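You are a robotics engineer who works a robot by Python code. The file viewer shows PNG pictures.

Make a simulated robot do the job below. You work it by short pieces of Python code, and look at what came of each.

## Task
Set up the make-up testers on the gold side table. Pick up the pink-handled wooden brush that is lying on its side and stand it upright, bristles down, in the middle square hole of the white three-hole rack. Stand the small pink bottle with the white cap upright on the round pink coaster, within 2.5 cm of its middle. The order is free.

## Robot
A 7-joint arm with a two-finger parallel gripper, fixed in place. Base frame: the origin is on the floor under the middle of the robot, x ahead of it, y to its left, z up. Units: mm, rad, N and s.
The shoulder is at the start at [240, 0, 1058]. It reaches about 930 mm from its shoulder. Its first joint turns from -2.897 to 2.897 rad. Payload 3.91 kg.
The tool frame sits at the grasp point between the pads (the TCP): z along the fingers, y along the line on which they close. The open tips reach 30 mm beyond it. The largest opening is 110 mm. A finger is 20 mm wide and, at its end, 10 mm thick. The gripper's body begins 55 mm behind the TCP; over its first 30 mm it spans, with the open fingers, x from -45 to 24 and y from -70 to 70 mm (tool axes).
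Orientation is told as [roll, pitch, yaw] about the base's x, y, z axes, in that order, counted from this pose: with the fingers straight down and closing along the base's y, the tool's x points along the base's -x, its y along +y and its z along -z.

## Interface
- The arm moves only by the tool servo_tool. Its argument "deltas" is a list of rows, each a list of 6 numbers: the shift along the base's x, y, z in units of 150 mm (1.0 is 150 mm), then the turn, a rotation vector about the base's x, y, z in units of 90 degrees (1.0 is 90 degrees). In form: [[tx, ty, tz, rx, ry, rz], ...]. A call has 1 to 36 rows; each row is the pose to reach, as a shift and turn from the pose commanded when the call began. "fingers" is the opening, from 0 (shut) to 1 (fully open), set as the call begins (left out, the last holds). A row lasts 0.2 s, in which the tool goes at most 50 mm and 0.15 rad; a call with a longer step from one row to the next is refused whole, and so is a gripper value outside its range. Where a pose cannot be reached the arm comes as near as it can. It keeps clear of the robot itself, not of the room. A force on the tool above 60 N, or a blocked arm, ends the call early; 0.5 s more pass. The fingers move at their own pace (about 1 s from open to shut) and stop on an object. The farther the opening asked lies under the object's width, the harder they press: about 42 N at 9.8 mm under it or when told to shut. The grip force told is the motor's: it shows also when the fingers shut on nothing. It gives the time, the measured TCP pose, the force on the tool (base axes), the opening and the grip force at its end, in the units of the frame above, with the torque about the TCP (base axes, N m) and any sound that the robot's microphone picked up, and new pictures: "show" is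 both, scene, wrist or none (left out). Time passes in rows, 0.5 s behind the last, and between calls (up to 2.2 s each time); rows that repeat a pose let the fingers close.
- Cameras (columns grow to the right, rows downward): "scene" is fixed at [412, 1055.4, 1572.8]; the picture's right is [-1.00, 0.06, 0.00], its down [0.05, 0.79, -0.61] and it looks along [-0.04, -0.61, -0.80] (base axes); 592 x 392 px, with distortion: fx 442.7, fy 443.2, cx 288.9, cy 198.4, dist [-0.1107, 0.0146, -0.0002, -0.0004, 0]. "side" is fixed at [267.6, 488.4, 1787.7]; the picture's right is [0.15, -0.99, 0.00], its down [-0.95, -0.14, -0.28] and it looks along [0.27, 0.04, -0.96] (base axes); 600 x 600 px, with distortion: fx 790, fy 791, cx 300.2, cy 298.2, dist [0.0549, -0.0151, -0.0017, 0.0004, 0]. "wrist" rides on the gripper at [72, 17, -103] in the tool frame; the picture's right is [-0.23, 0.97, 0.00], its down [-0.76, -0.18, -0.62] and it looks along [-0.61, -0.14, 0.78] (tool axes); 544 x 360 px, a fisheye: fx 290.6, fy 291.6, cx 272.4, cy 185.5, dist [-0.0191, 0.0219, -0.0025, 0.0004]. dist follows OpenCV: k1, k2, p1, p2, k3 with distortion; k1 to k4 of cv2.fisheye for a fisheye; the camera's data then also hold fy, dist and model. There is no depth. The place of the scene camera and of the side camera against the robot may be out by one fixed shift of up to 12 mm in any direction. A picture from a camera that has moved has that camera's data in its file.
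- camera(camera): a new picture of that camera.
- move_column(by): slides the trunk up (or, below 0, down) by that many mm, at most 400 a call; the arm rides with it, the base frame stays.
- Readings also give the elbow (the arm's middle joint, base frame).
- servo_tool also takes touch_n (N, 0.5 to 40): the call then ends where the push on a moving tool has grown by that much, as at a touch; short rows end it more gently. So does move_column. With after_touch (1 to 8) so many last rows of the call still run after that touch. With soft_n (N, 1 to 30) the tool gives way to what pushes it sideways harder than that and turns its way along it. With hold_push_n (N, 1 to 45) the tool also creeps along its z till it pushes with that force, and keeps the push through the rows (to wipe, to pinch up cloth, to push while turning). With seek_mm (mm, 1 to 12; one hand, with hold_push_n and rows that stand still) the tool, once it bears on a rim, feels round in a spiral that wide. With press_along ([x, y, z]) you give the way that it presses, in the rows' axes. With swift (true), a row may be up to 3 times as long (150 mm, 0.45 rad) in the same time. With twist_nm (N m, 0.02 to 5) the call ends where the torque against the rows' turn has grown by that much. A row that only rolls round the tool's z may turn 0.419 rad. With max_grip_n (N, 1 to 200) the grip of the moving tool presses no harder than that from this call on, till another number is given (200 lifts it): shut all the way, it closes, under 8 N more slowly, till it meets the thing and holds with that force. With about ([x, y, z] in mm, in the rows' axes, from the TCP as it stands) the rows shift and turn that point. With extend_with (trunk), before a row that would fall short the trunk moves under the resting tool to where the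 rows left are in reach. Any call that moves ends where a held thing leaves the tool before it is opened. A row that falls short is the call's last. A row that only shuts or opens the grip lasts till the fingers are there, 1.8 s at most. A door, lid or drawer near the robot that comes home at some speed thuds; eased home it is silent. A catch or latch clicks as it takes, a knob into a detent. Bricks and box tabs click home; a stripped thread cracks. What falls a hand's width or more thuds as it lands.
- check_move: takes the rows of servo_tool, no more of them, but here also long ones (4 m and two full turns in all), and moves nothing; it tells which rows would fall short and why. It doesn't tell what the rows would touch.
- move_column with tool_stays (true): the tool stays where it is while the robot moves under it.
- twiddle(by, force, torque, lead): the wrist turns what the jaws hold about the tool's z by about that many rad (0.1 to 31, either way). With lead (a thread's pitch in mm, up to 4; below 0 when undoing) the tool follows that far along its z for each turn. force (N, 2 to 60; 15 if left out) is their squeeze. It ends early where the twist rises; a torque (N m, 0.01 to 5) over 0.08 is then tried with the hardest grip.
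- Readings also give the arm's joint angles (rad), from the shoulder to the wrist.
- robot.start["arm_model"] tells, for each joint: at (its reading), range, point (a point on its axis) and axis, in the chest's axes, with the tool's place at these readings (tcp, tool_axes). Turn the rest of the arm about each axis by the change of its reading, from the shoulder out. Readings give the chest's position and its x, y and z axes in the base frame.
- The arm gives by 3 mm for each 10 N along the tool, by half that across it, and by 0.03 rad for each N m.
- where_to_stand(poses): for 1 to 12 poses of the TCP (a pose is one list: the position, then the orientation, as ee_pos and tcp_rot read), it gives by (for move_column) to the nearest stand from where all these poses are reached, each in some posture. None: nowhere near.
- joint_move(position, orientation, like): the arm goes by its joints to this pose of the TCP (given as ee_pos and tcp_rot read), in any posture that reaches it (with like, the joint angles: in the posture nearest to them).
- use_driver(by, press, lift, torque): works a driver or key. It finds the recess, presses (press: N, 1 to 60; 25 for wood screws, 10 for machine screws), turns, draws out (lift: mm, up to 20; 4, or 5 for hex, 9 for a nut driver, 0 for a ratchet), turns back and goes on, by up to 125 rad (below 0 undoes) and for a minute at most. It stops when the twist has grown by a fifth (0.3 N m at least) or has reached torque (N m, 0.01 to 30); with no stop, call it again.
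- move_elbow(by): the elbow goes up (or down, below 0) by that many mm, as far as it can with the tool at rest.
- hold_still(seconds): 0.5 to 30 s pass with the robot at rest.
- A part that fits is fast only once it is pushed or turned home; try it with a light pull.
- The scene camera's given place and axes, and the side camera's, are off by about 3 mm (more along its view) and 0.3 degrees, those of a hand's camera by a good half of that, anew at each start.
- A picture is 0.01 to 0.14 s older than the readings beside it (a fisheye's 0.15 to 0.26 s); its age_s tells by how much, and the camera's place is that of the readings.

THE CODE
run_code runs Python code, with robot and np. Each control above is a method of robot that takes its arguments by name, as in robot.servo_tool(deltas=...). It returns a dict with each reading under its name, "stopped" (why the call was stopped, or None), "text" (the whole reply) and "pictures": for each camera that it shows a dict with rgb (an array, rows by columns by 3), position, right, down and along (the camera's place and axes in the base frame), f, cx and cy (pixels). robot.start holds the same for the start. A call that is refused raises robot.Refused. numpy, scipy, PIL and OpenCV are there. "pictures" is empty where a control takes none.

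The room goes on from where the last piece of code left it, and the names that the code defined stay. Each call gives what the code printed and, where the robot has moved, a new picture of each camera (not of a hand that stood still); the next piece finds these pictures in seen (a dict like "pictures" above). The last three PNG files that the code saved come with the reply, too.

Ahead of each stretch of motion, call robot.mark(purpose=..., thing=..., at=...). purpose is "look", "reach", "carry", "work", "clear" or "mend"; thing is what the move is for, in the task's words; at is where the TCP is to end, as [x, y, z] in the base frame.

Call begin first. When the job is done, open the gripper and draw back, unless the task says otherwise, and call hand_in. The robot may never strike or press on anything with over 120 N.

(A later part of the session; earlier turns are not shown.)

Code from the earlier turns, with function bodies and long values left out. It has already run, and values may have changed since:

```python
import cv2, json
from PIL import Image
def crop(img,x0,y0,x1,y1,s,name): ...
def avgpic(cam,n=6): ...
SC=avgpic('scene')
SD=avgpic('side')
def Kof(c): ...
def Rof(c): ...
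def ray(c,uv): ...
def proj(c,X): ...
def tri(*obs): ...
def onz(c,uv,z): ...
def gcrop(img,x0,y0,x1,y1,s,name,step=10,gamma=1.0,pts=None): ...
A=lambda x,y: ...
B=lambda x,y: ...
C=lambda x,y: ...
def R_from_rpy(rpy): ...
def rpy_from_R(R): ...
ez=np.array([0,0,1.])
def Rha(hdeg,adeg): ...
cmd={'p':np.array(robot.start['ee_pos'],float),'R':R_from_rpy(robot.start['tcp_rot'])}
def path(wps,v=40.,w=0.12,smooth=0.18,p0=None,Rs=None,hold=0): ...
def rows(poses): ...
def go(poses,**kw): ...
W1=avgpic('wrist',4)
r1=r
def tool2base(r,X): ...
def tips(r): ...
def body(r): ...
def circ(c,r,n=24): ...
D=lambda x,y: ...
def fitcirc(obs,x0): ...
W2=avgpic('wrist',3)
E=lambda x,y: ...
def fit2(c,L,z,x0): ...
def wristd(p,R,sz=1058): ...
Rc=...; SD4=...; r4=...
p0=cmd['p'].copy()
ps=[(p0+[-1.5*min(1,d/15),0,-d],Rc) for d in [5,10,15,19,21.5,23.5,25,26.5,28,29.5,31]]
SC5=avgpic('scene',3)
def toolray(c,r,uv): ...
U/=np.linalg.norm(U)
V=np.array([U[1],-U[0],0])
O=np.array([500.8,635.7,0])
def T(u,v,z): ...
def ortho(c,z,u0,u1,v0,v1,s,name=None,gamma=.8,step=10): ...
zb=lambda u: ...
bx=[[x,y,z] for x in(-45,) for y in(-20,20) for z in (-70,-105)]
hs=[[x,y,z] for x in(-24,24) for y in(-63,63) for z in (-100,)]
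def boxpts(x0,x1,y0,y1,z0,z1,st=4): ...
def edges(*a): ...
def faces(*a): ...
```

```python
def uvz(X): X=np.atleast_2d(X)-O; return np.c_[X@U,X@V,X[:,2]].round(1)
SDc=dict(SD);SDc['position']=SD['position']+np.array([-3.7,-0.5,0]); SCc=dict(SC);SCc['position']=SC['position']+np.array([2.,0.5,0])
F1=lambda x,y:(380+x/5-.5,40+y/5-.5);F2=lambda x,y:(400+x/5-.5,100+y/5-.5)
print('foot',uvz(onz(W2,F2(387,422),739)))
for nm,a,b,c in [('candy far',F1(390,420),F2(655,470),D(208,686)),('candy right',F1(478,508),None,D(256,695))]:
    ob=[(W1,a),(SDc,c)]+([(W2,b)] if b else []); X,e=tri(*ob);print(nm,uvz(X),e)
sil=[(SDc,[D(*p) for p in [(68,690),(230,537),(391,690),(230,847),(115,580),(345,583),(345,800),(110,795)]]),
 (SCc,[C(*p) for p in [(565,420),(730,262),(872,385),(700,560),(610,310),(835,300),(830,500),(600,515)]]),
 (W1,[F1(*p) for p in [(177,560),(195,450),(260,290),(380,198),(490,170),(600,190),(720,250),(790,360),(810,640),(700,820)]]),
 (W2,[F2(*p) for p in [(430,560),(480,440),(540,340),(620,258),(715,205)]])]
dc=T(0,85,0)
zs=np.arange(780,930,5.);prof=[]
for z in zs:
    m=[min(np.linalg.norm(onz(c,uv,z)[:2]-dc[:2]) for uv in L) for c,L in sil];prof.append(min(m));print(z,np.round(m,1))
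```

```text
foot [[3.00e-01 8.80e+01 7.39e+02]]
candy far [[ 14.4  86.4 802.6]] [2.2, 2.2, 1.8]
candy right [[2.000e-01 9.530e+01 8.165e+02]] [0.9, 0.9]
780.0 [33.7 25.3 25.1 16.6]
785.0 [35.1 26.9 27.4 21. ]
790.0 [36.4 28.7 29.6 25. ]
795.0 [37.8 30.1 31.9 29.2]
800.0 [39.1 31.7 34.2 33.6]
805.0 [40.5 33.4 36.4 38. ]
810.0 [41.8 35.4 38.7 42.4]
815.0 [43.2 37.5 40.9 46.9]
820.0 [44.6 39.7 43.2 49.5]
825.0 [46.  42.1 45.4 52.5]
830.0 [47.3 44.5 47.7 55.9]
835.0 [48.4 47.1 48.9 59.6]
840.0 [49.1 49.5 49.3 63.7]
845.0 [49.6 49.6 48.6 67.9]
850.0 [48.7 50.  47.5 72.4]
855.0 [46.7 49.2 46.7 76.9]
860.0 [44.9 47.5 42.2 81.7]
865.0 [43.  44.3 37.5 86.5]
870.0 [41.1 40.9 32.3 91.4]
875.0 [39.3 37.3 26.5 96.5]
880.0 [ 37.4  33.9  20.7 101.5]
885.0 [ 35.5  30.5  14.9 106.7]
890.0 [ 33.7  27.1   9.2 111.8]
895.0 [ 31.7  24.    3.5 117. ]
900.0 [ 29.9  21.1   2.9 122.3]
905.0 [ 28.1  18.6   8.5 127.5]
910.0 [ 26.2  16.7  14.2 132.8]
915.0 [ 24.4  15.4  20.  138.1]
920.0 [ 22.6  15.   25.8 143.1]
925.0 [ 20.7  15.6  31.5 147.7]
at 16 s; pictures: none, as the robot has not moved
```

```python
from scipy.spatial import cKDTree
pz=np.arange(738,922,1.);pr=np.interp(pz,[738,744,755,780,800,820,835,850,860,880,895,921],[36,36,12,20,33,42,50,50,44,27,12,10])
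kd=cKDTree(np.c_[pr,pz])
def dishclear(X):
    r=np.linalg.norm(X[:,:2]-dc[:2],axis=1);d,_=kd.query(np.c_[r,X[:,2]])
    ins=(X[:,2]<921)&(r<np.interp(X[:,2],pz,pr));return np.where(ins,-d,d).min()
cyl=lambda r,z0,z1:np.vstack([circ([0,0,z],r,36) for z in np.arange(z0,z1,-5)])
parts={'rail':faces(-24,24,-56,56,-55,-102),'box':faces(-45,-24,-20,20,-65,-105),'wr':np.r_[cyl(38,-100,-150),cyl(50,-150,-250)],'cam':faces(60,105,0,38,-95,-135)}
def handclear(p,R): return {k:round(float(dishclear(p+v@R.T)),1) for k,v in parts.items()}
H0=np.degrees(np.arctan2(U[1],U[0]))
for ug in (50,60,70,80,90):
  for vo,ph in [(0,0),(0,10),(0,20),(-10,10),(-15,12),(-15,20),(-20,15),(-20,22)]:
    for a in np.arange(0,25,.5):
        R=Rha(H0+ph,a);p=T(ug,vo,744)-26*R[:,2];w=p-205*R[:,2]
        if np.linalg.norm(w[:2]-[241,-1])<717:break
    print(ug,vo,ph,'a',a,handclear(p,R))
```

```text
50 0 0 a 5.0 {'rail': -16.3, 'box': 15.0, 'wr': 14.2, 'cam': 63.0}
50 0 10 a 4.5 {'rail': -12.7, 'box': 6.1, 'wr': 13.2, 'cam': 72.8}
50 0 20 a 4.5 {'rail': -5.7, 'box': -1.5, 'wr': 11.9, 'cam': 81.1}
50 -10 10 a 5.5 {'rail': -7.2, 'box': 15.7, 'wr': 19.8, 'cam': 75.9}
50 -15 12 a 6.0 {'rail': -3.2, 'box': 18.7, 'wr': 22.8, 'cam': 79.5}
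50 -15 20 a 6.0 {'rail': 0.8, 'box': 12.1, 'wr': 21.3, 'cam': 86.5}
50 -20 15 a 6.5 {'rail': 1.2, 'box': 20.9, 'wr': 25.5, 'cam': 84.1}
50 -20 22 a 6.5 {'rail': 4.5, 'box': 15.1, 'wr': 24.2, 'cam': 90.2}
60 0 0 a 7.0 {'rail': -12.6, 'box': 15.0, 'wr': 15.6, 'cam': 68.3}
60 0 10 a 7.0 {'rail': -9.1, 'box': 5.6, 'wr': 13.3, 'cam': 76.8}
60 0 20 a 6.5 {'rail': -0.4, 'box': -1.6, 'wr': 12.3, 'cam': 85.7}
60 -10 10 a 8.0 {'rail': -4.1, 'box': 15.0, 'wr': 19.7, 'cam': 79.6}
60 -15 12 a 8.5 {'rail': -0.9, 'box': 17.8, 'wr': 22.4, 'cam': 83.0}
60 -15 20 a 8.0 {'rail': 4.3, 'box': 11.4, 'wr': 21.3, 'cam': 90.6}
60 -20 15 a 8.5 {'rail': 4.0, 'box': 20.0, 'wr': 25.6, 'cam': 88.3}
60 -20 22 a 8.5 {'rail': 8.0, 'box': 14.3, 'wr': 23.9, 'cam': 94.1}
70 0 0 a 10.0 {'rail': -9.8, 'box': 15.3, 'wr': 16.0, 'cam': 71.8}
70 0 10 a 9.5 {'rail': -5.0, 'box': 5.4, 'wr': 13.8, 'cam': 80.8}
70 0 20 a 9.0 {'rail': 3.8, 'box': -1.3, 'wr': 12.3, 'cam': 89.4}
70 -10 10 a 10.0 {'rail': -0.5, 'box': 14.9, 'wr': 20.4, 'cam': 84.3}
70 -15 12 a 10.5 {'rail': 3.0, 'box': 17.7, 'wr': 23.0, 'cam': 87.4}
70 -15 20 a 10.5 {'rail': 7.7, 'box': 10.9, 'wr': 20.6, 'cam': 93.7}
70 -20 15 a 11.0 {'rail': 6.8, 'box': 19.3, 'wr': 25.2, 'cam': 91.5}
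70 -20 22 a 11.0 {'rail': 10.9, 'box': 13.5, 'wr': 23.1, 'cam': 97.0}
80 0 0 a 12.5 {'rail': -6.4, 'box': 15.8, 'wr': 17.1, 'cam': 76.1}
80 0 10 a 11.5 {'rail': -0.2, 'box': 6.3, 'wr': 14.9, 'cam': 85.7}
80 0 20 a 11.5 {'rail': 8.0, 'box': -0.6, 'wr': 12.2, 'cam': 93.0}
80 -10 10 a 12.5 {'rail': 2.8, 'box': 14.9, 'wr': 20.7, 'cam': 88.0}
80 -15 12 a 13.0 {'rail': 5.8, 'box': 17.5, 'wr': 23.0, 'cam': 90.9}
80 -15 20 a 13.0 {'rail': 11.0, 'box': 10.6, 'wr': 20.2, 'cam': 96.9}
80 -20 15 a 13.5 {'rail': 9.6, 'box': 18.9, 'wr': 25.1, 'cam': 94.7}
80 -20 22 a 13.5 {'rail': 14.1, 'box': 13.1, 'wr': 22.6, 'cam': 99.9}
90 0 0 a 15.0 {'rail': -3.0, 'box': 16.7, 'wr': 18.0, 'cam': 80.2}
90 0 10 a 14.0 {'rail': 3.6, 'box': 7.1, 'wr': 15.4, 'cam': 89.5}
90 0 20 a 14.0 {'rail': 12.2, 'box': 0.6, 'wr': 12.3, 'cam': 96.6}
90 -10 10 a 15.0 {'rail': 6.4, 'box': 15.2, 'wr': 21.2, 'cam': 91.6}
90 -15 12 a 15.5 {'rail': 8.9, 'box': 17.5, 'wr': 23.4, 'cam': 94.3}
90 -15 20 a 15.0 {'rail': 15.4, 'box': 11.3, 'wr': 21.3, 'cam': 101.1}
90 -20 15 a 16.0 {'rail': 12.4, 'box': 18.7, 'wr': 25.3, 'cam': 97.9}
90 -20 22 a 15.5 {'rail': 18.3, 'box': 13.7, 'wr': 23.7, 'cam': 103.9}
at 16 s; pictures: none, as the robot has not moved
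```

```python
Rg=Rha(H0+20,11); G=T(70,-18,744); pg=G-26*Rg[:,2]
print(handclear(pg,Rg),wristd(pg,Rg,975))
pc=cmd['p'].copy(); hov=pg+[0,0,105]
ps=path([(pc+[-10,0,85],Rc),(T(100,125,915),Rha(35,22)),(hov+[0,0,22],Rg),(hov,Rg)],v=32,w=.09)
print(len(ps),[min(handclear(p,R).values()) for p,R in ps],[wristd(p,R) for p,R in ps])
c=robot.check_move(deltas=rows(ps))['text'];print(c)
if c.startswith('every') and min(min(handclear(p,R).values()) for p,R in ps)>20:
    robot.mark(purpose='clear',thing='small pink bottle on the coaster',at=(pc+[-10,0,85]).tolist())
    r=go([(cmd['p'],cmd['R'])],fingers=0.48)
    robot.mark(purpose='reach',thing='pink-handled wooden brush',at=pg.tolist())
    r=go(ps)
    W6=avgpic('wrist',4);SC6=avgpic('scene',3);SD6=avgpic('side',3);r6=r
    gcrop(W6['rgb'],130,40,544,280,2.5,'a.png',20,0.8,pts=proj(W6,np.r_[circ(T(0,85,843),50,48)]))
    Image.fromarray(np.hstack([ortho(c,zb,-75,125,-25,25,5)[0] for c in (SDc,SCc,W1,W6)])).save('b.png')
```

```text
{'rail': 8.4, 'box': 13.1, 'wr': 22.1, 'cam': 94.3} 715.1
17 [48.2, 56.0, 66.7, 71.9, 67.1, 58.0, 49.8, 44.9, 43.1, 42.0, 39.2, 37.4, 38.8, 46.5, 53.0, 55.9, 53.9] [637.4, 633.5, 629.5, 630.0, 634.8, 642.8, 651.9, 662.3, 671.7, 678.9, 684.1, 689.9, 696.8, 704.6, 711.7, 715.7, 715.3]
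every row is in reach
time_s: 17.2
ee_pos: [740.2, 522.3, 798.5]
tcp_rot: [0.005, 0.607, -2.961]
wrist_force: [0.9, 0.3, -0.4]
mean force: [-0.07, 0.05, -0.08]
ft_torque: [-0.01, 0.0, 0.01]
grip_width: 52.9
finger_force: 0.1
joint angles: [-0.36, 1.6, -1.881, 1.166, -2.053, 1.21, 1.525]
elbow: [563.2, 158.7, 1056.0]
joints allow a turn about the tool's z of: [1.92, -4.538]
trunk travel left (down, up): [-574.0, 109.0]
chest position: [141.1, -1.1, 1058.3]
chest axes: [[1.0, 0.0, 0.0], [0.0, 1.0, 0.0], [0.0, 0.0, 1.0]]
time_s: 21.1
ee_pos: [535.5, 694.2, 875.2]
tcp_rot: [-0.001, 0.196, -2.022]
wrist_force: [0.5, 0.3, 0.6]
ft_torque: [-0.01, 0.0, 0.02]
grip_width: 52.9
finger_force: 0.0
joint angles: [-0.92, 1.606, -1.609, 0.503, -1.58, 1.396, 0.309]
elbow: [429.0, 309.7, 1071.7]
joints allow a turn about the tool's z of: [2.618, -3.316]
trunk travel left (down, up): [-574.0, 109.0]
chest position: [141.0, -1.0, 1058.3]
chest axes: [[1.0, 0.0, 0.0001], [0.0, 1.0, -0.0001], [-0.0001, 0.0001, 1.0]]
at 21 s; pictures: scene, wrist, side, a.png, b.png
```

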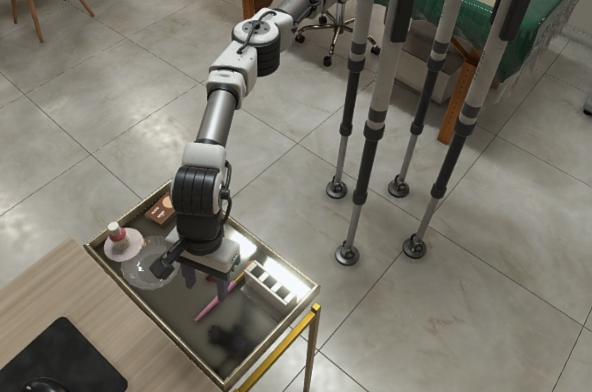

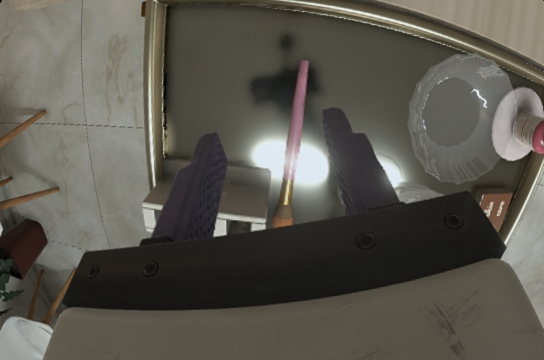

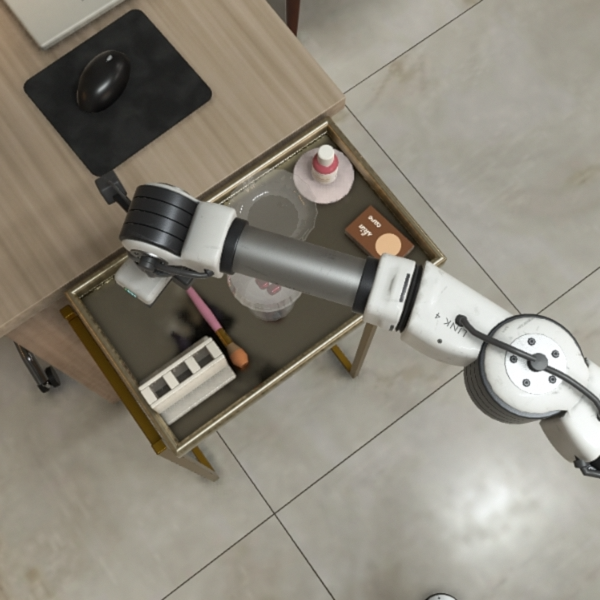

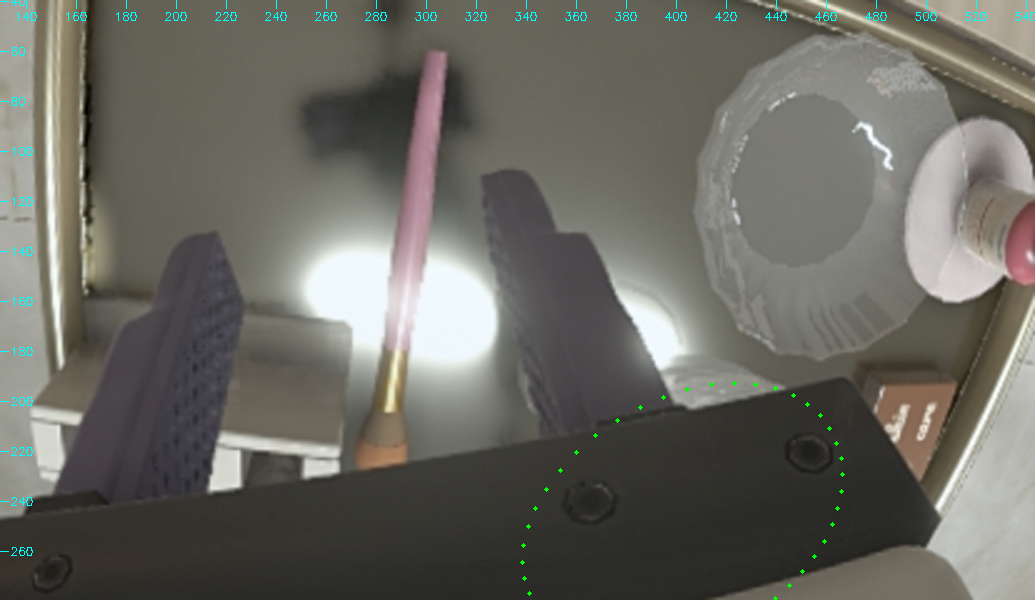

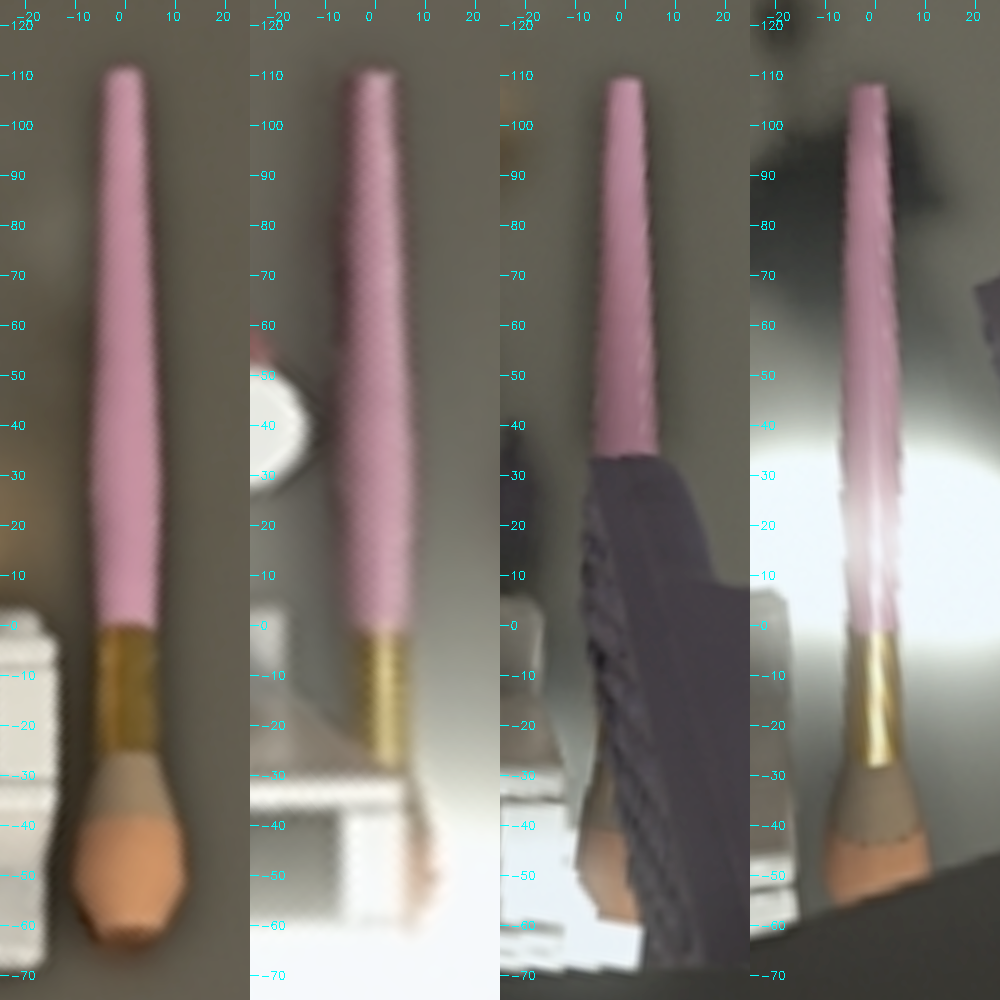

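```python
F6=lambda x,y:(130+x/2.5-.5,40+y/2.5-.5)
for z in (810,815,820,825,830,840): print(z,[round(np.linalg.norm(onz(W6,F6(*p),z)[:2]-dc[:2]),1) for p in [(680,357),(720,357),(760,368),(788,386)]])
r=robot.move_column(by=-70);print(r['text'])
cmd['p']=cmd['p']+[0,0,-70]
W7=avgpic('wrist',3);SC7=avgpic('scene',4);SD7=avgpic('side',3);r7=r
gcrop(SC7['rgb'],150,190,300,340,6,'a.png',20,0.8)
gcrop(W7['rgb'],130,0,544,260,2.5,'b.png',20,0.8)
print(robot.check_move(deltas=rows([(pg+[0,0,-4],Rg)]))['text'])
```

```text
810 [np.float64(40.4), np.float64(42.2), np.float64(45.7), np.float64(49.9)]
815 [np.float64(43.1), np.float64(44.0), np.float64(46.1), np.float64(49.1)]
820 [np.float64(45.9), np.float64(46.0), np.float64(46.9), np.float64(48.5)]
825 [np.float64(48.8), np.float64(48.3), np.float64(48.0), np.float64(48.5)]
830 [np.float64(51.7), np.float64(50.6), np.float64(49.6), np.float64(48.9)]
840 [np.float64(57.9), np.float64(55.9), np.float64(53.3), np.float64(50.9)]
time_s: 22.6
ee_pos: [535.9, 693.7, 804.9]
tcp_rot: [-0.001, 0.198, -2.024]
wrist_force: [0.7, -0.2, -0.1]
ft_torque: [0.0, 0.01, 0.04]
grip_width: 52.9
finger_force: 0.0
joint angles: [-0.915, 1.606, -1.606, 0.513, -1.583, 1.398, 0.316]
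elbow: [429.8, 303.0, 1002.5]
trunk travel left (down, up): [-504.0, 179.0]
chest position: [139.8, 0.5, 988.7]
chest axes: [[1.0, 0.0, 0.0002], [0.0, 1.0, 0.0001], [-0.0002, -0.0001, 1.0]]
every row is in reach
at 23 s; pictures: scene, wrist, side, a.png, b.png
```

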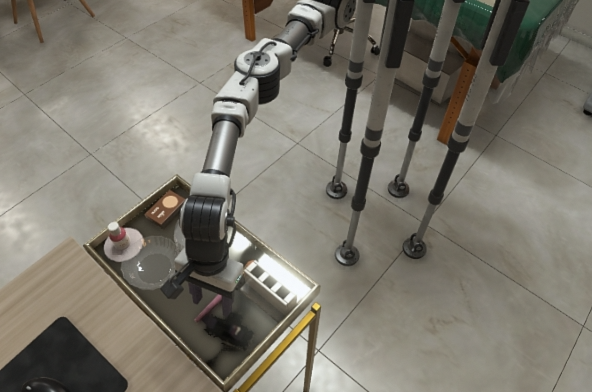

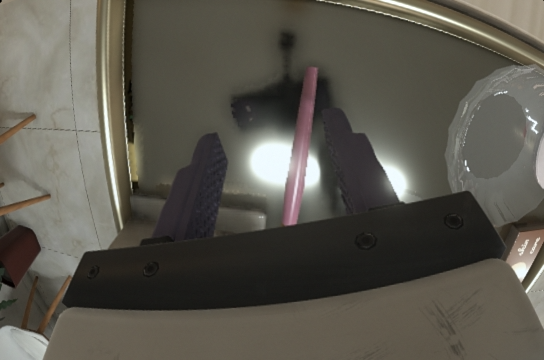

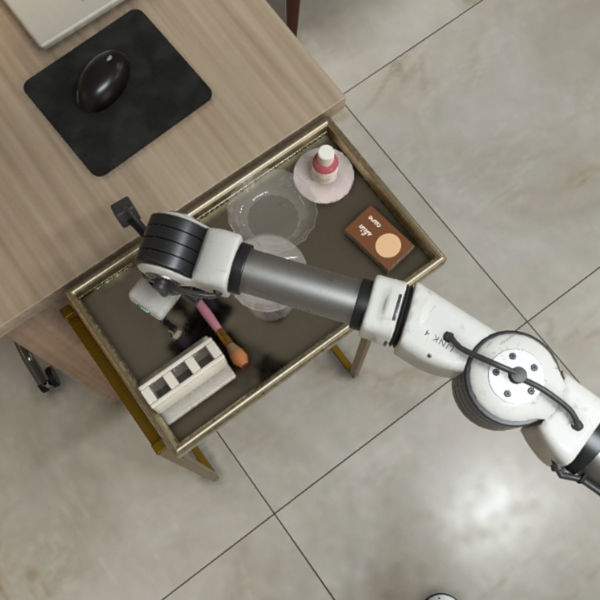

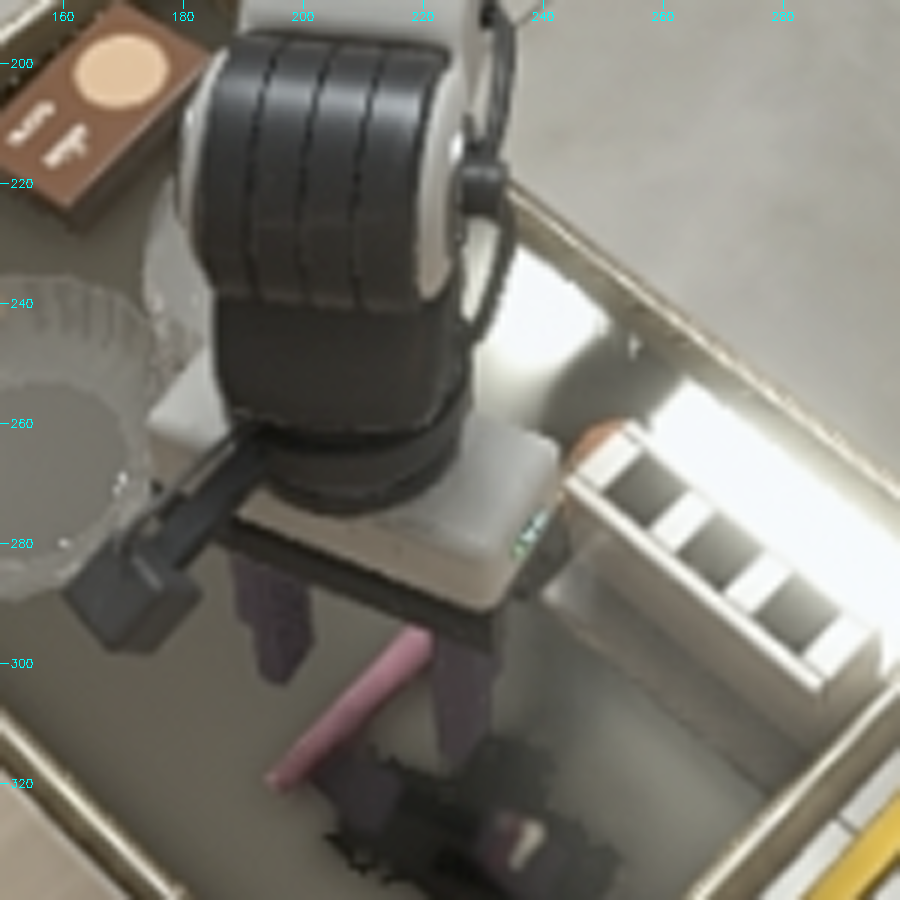

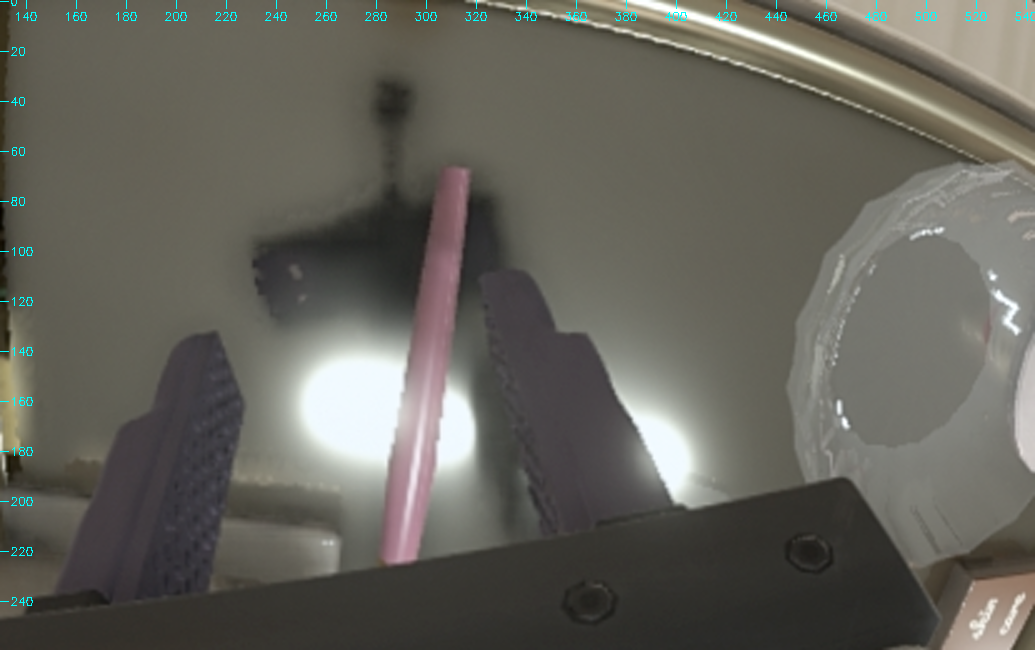

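```python
X,e=tri((W1,(320.7,26.5)),(W2,(339.7,36.5)),(W6,F6(437,52)),(W7,(312,66.7)),(SCc,B(150,543)));print(uvz(X),e)
ps=[(np.array([pg[0],pg[1],z]),Rg) for z in [800,795,790,785,780,776.5,774,772.5,771.3,770.3,769.3,768.3,767.3,766.3,765.3]]
r=go(ps,fingers=0.61,touch_n=3)
W8=avgpic('wrist',3);SC8=avgpic('scene',3);SD8=avgpic('side',3);r8=r
gcrop(W8['rgb'],130,0,544,260,2.5,'b.png',20,0.8)
gcrop(SD8['rgb'],100,190,330,400,4,'a.png',20,0.8,pts=sil[0][1])
```

```text
[[109.3  -1.2 744.2]] [0.8, 0.3, 1.6, 0.5, 1.5]
time_s: 25.9
ee_pos: [535.5, 691.8, 765.4]
tcp_rot: [-0.001, 0.198, -2.024]
wrist_force: [0.1, 0.3, -1.0]
ft_torque: [-0.02, -0.01, -0.01]
grip_width: 67.0
finger_force: 0.1
joint angles: [-0.915, 1.552, -1.621, 0.515, -1.597, 1.344, 0.321]
elbow: [432.1, 308.1, 981.2]
joints allow a turn about the tool's z of: [2.618, -3.316]
trunk travel left (down, up): [-504.0, 179.0]
chest position: [140.0, 0.6, 988.7]
chest axes: [[1.0, 0.0, 0.0], [0.0, 1.0, 0.0], [0.0, 0.0, 1.0]]
at 26 s; pictures: scene, wrist, side, b.png, a.png
```

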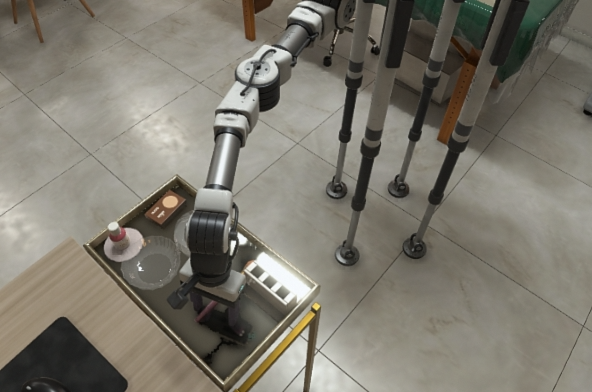

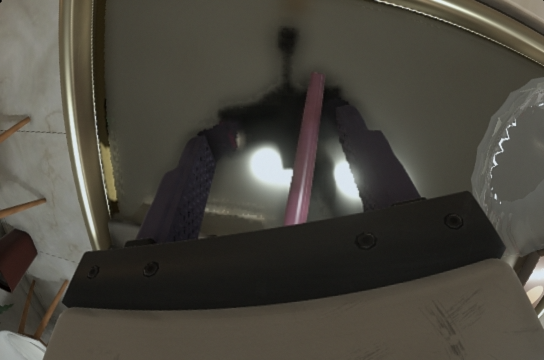

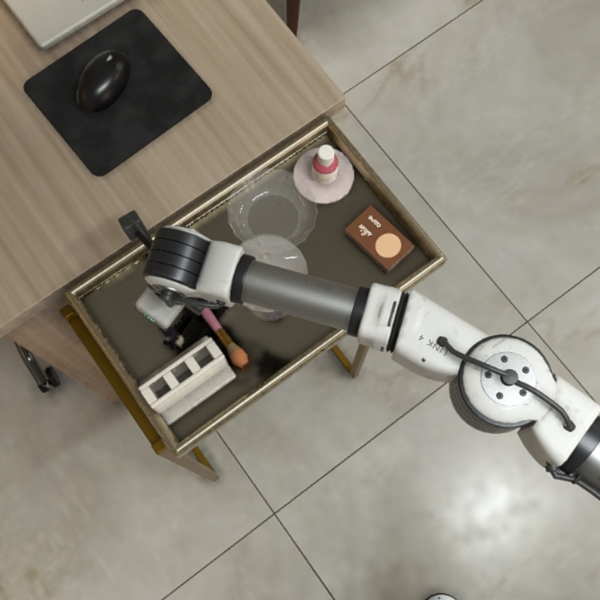

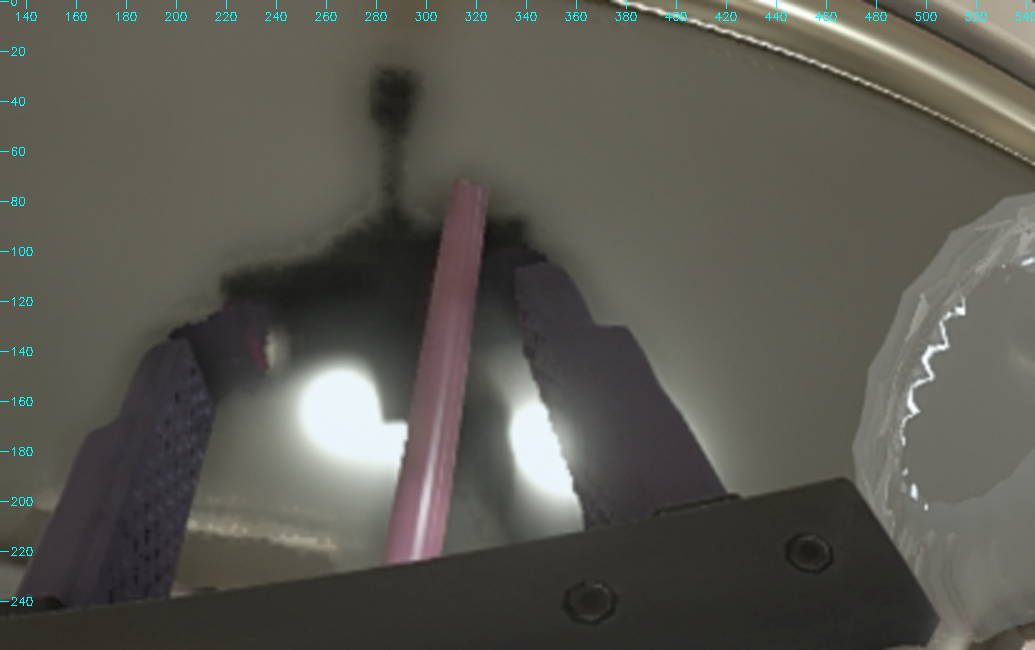

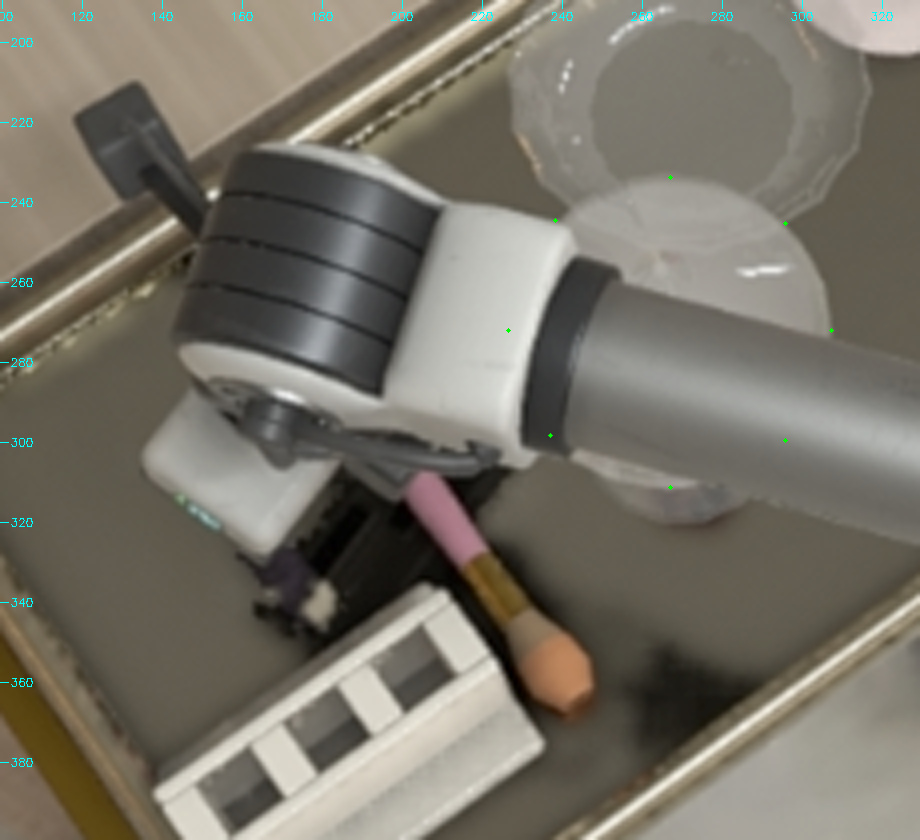

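```python
ps=[(np.array([pg[0],pg[1],765.3-0.6*i]),Rg) for i in range(1,11)]
r=go(ps,touch_n=2.5)
W8=avgpic('wrist',3);r8=r
gcrop(W8['rgb'],130,0,544,260,2.5,'b.png',20,0.6)
```

```text
time_s: 27.2
ee_pos: [535.9, 691.6, 765.4]
tcp_rot: [-0.001, 0.198, -2.024]
wrist_force: [-0.5, 0.4, 0.7]
ft_torque: [-0.03, -0.02, 0.04]
grip_width: 67.1
finger_force: 0.0
joint angles: [-0.915, 1.552, -1.621, 0.515, -1.597, 1.344, 0.321]
elbow: [432.1, 308.1, 981.2]
joints allow a turn about the tool's z of: [2.618, -3.316]
trunk travel left (down, up): [-504.0, 179.0]
chest position: [140.0, 0.6, 988.7]
chest axes: [[1.0, 0.0, 0.0], [0.0, 1.0, 0.0], [0.0, 0.0, 1.0]]
stopped in row 4: the force on the tool changed by as much as was asked; the commanded pose now lies on the row's line, as far along as the tool got
at 27 s; pictures: scene, wrist, side, b.png
```

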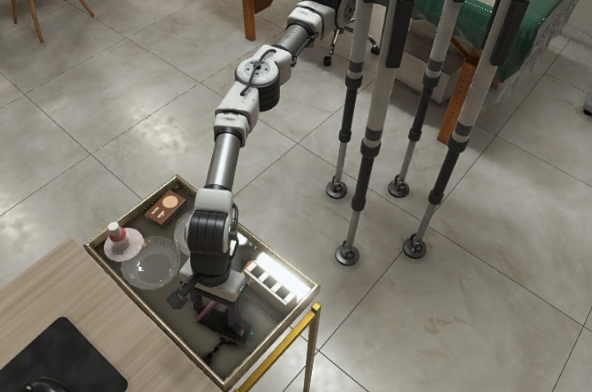

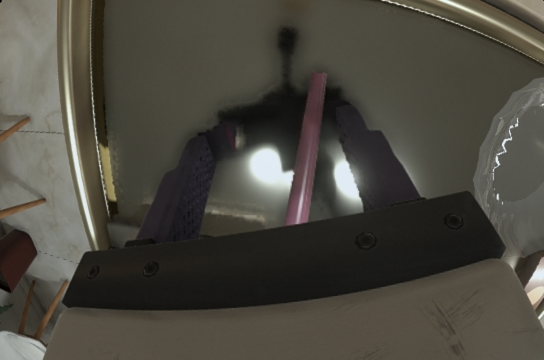

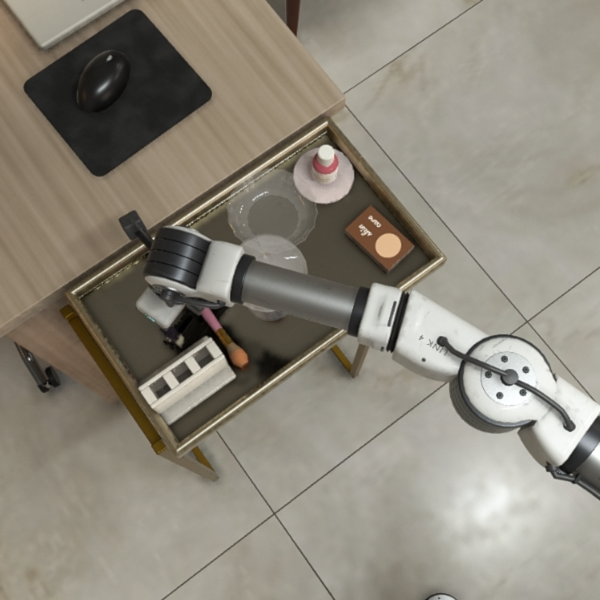

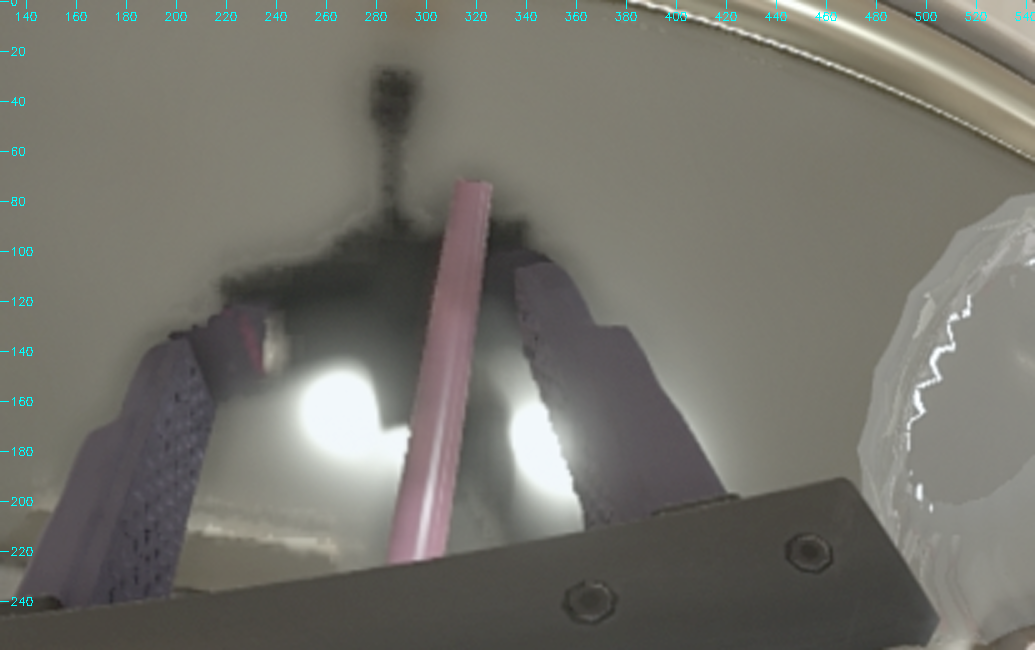

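```python
r=go([(cmd['p']+[0,0,0.4],cmd['R'])]*8,fingers=0,max_grip_n=7)
W9=avgpic('wrist',3);SD9=avgpic('side',3);r9=r
gcrop(W9['rgb'],130,0,544,260,2.5,'b.png',20,0.6)
gcrop(SD9['rgb'],100,190,330,400,4,'a.png',20,0.8,pts=sil[0][1])
```

```text
time_s: 32.7
ee_pos: [535.3, 692.8, 764.9]
tcp_rot: [-0.001, 0.198, -2.024]
wrist_force: [0.5, -0.1, 0.5]
mean force: [0.0, 0.15, 0.15]
ft_torque: [0.01, -0.02, -0.01]
grip_width: 9.4
finger_force: 8.0
joint angles: [-0.92, 1.552, -1.621, 0.503, -1.595, 1.344, 0.314]
elbow: [429.8, 306.0, 981.8]
joints allow a turn about the tool's z of: [2.618, -3.316]
trunk travel left (down, up): [-504.0, 179.0]
chest position: [140.0, 0.6, 988.7]
chest axes: [[1.0, 0.0, 0.0], [0.0, 1.0, 0.0], [0.0, 0.0, 1.0]]
at 33 s; pictures: scene, wrist, side, b.png, a.png
```

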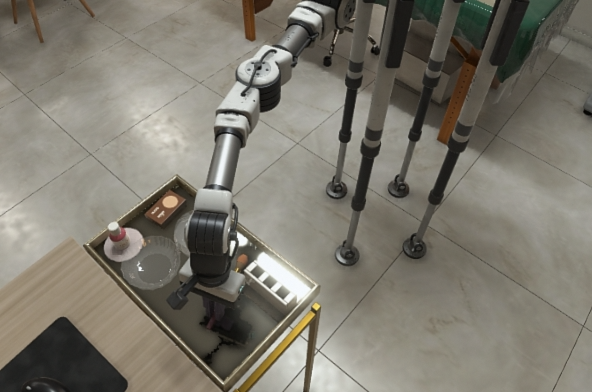

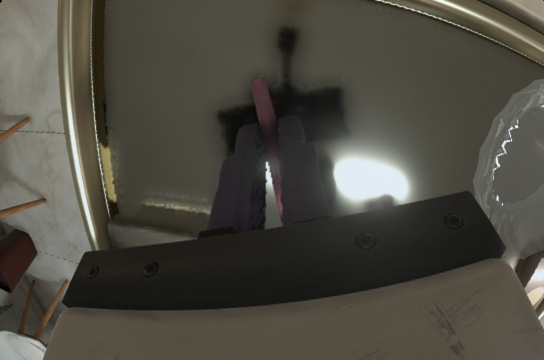

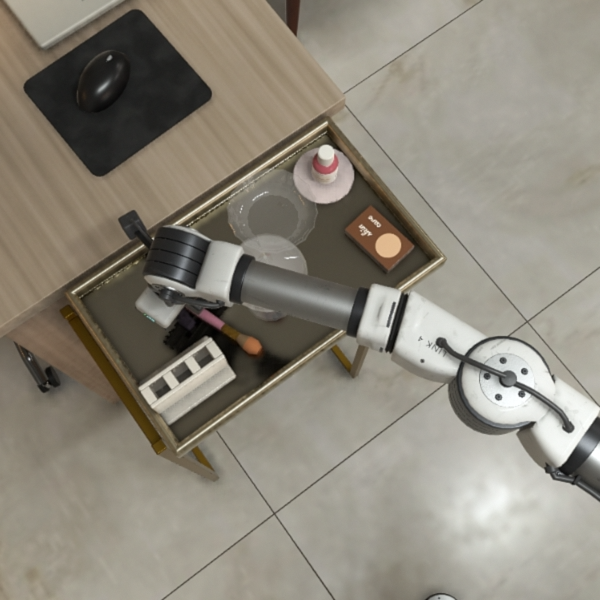

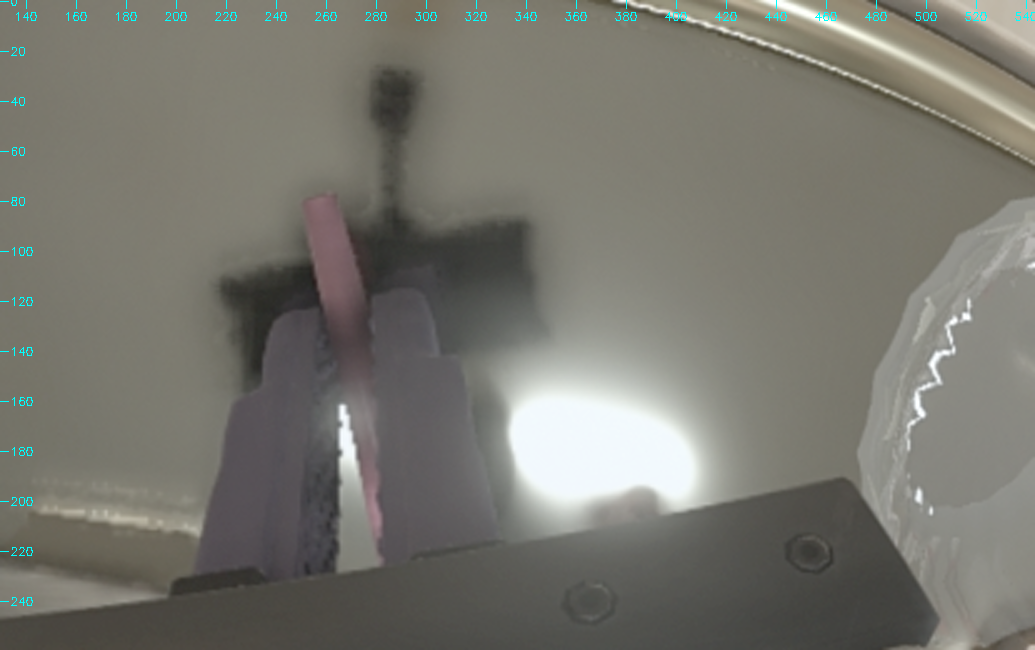

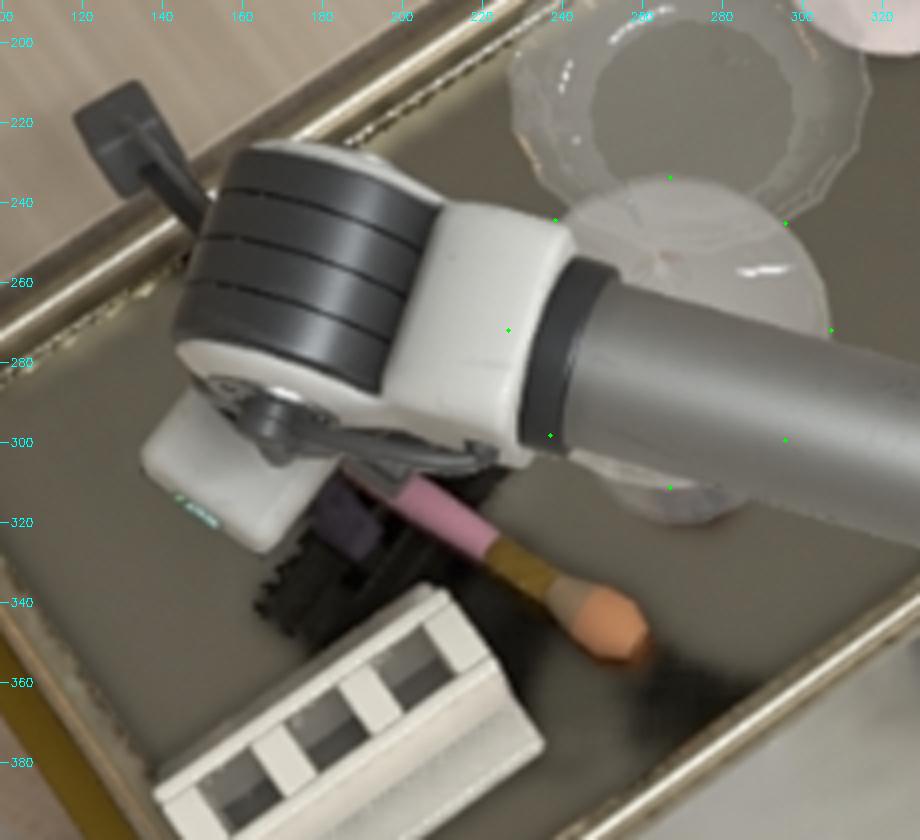

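```python
r=go([(cmd['p'],cmd['R'])],fingers=0,max_grip_n=25)
pg2=cmd['p'].copy();Rg2=cmd['R'].copy()
robot.mark(purpose='carry',thing='brush to the middle hole of the white rack',at=[417,643,868])
r=go(path([(pg2+[0,0,45]-4*V,Rg2)],v=14))
W10=avgpic('wrist',3);SD10=avgpic('side',3);SC10=avgpic('scene',4);r10=r
gcrop(np.hstack([W9['rgb'][50:240,200:340],W10['rgb'][50:240,200:340]]),0,0,280,190,4,'b.png',20,0.6)
gcrop(SD10['rgb'],100,190,330,400,4,'a.png',20,0.8,pts=sil[0][1])
gcrop(SC10['rgb'],150,190,300,340,6,'c.png',20,0.8)
```

```text
time_s: 33.4
ee_pos: [535.3, 692.8, 764.9]
tcp_rot: [-0.001, 0.198, -2.024]
wrist_force: [0.1, 0.4, 0.0]
mean force: [0.18, 0.27, 0.23]
ft_torque: [-0.01, -0.04, -0.03]
grip_width: 8.9
finger_force: 23.8
joint angles: [-0.92, 1.552, -1.621, 0.503, -1.595, 1.344, 0.314]
elbow: [429.8, 306.0, 981.8]
joints allow a turn about the tool's z of: [2.618, -3.316]
trunk travel left (down, up): [-504.0, 179.0]
chest position: [140.0, 0.6, 988.7]
chest axes: [[1.0, 0.0, 0.0], [0.0, 1.0, 0.0], [0.0, 0.0, 1.0]]
time_s: 35.1
ee_pos: [533.3, 697.7, 810.9]
tcp_rot: [-0.002, 0.198, -2.024]
wrist_force: [-0.4, 0.6, 0.0]
ft_torque: [0.01, -0.01, -0.01]
grip_width: 8.9
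finger_force: 23.4
joint angles: [-0.948, 1.613, -1.604, 0.456, -1.578, 1.407, 0.29]
elbow: [420.6, 314.8, 1002.1]
joints allow a turn about the tool's z of: [2.618, -3.316]
trunk travel left (down, up): [-504.0, 179.0]
chest position: [139.9, 0.6, 988.7]
chest axes: [[1.0, 0.0, 0.0001], [0.0, 1.0, -0.0001], [-0.0001, 0.0001, 1.0]]
at 35 s; pictures: scene, wrist, side, b.png, a.png, c.png
```

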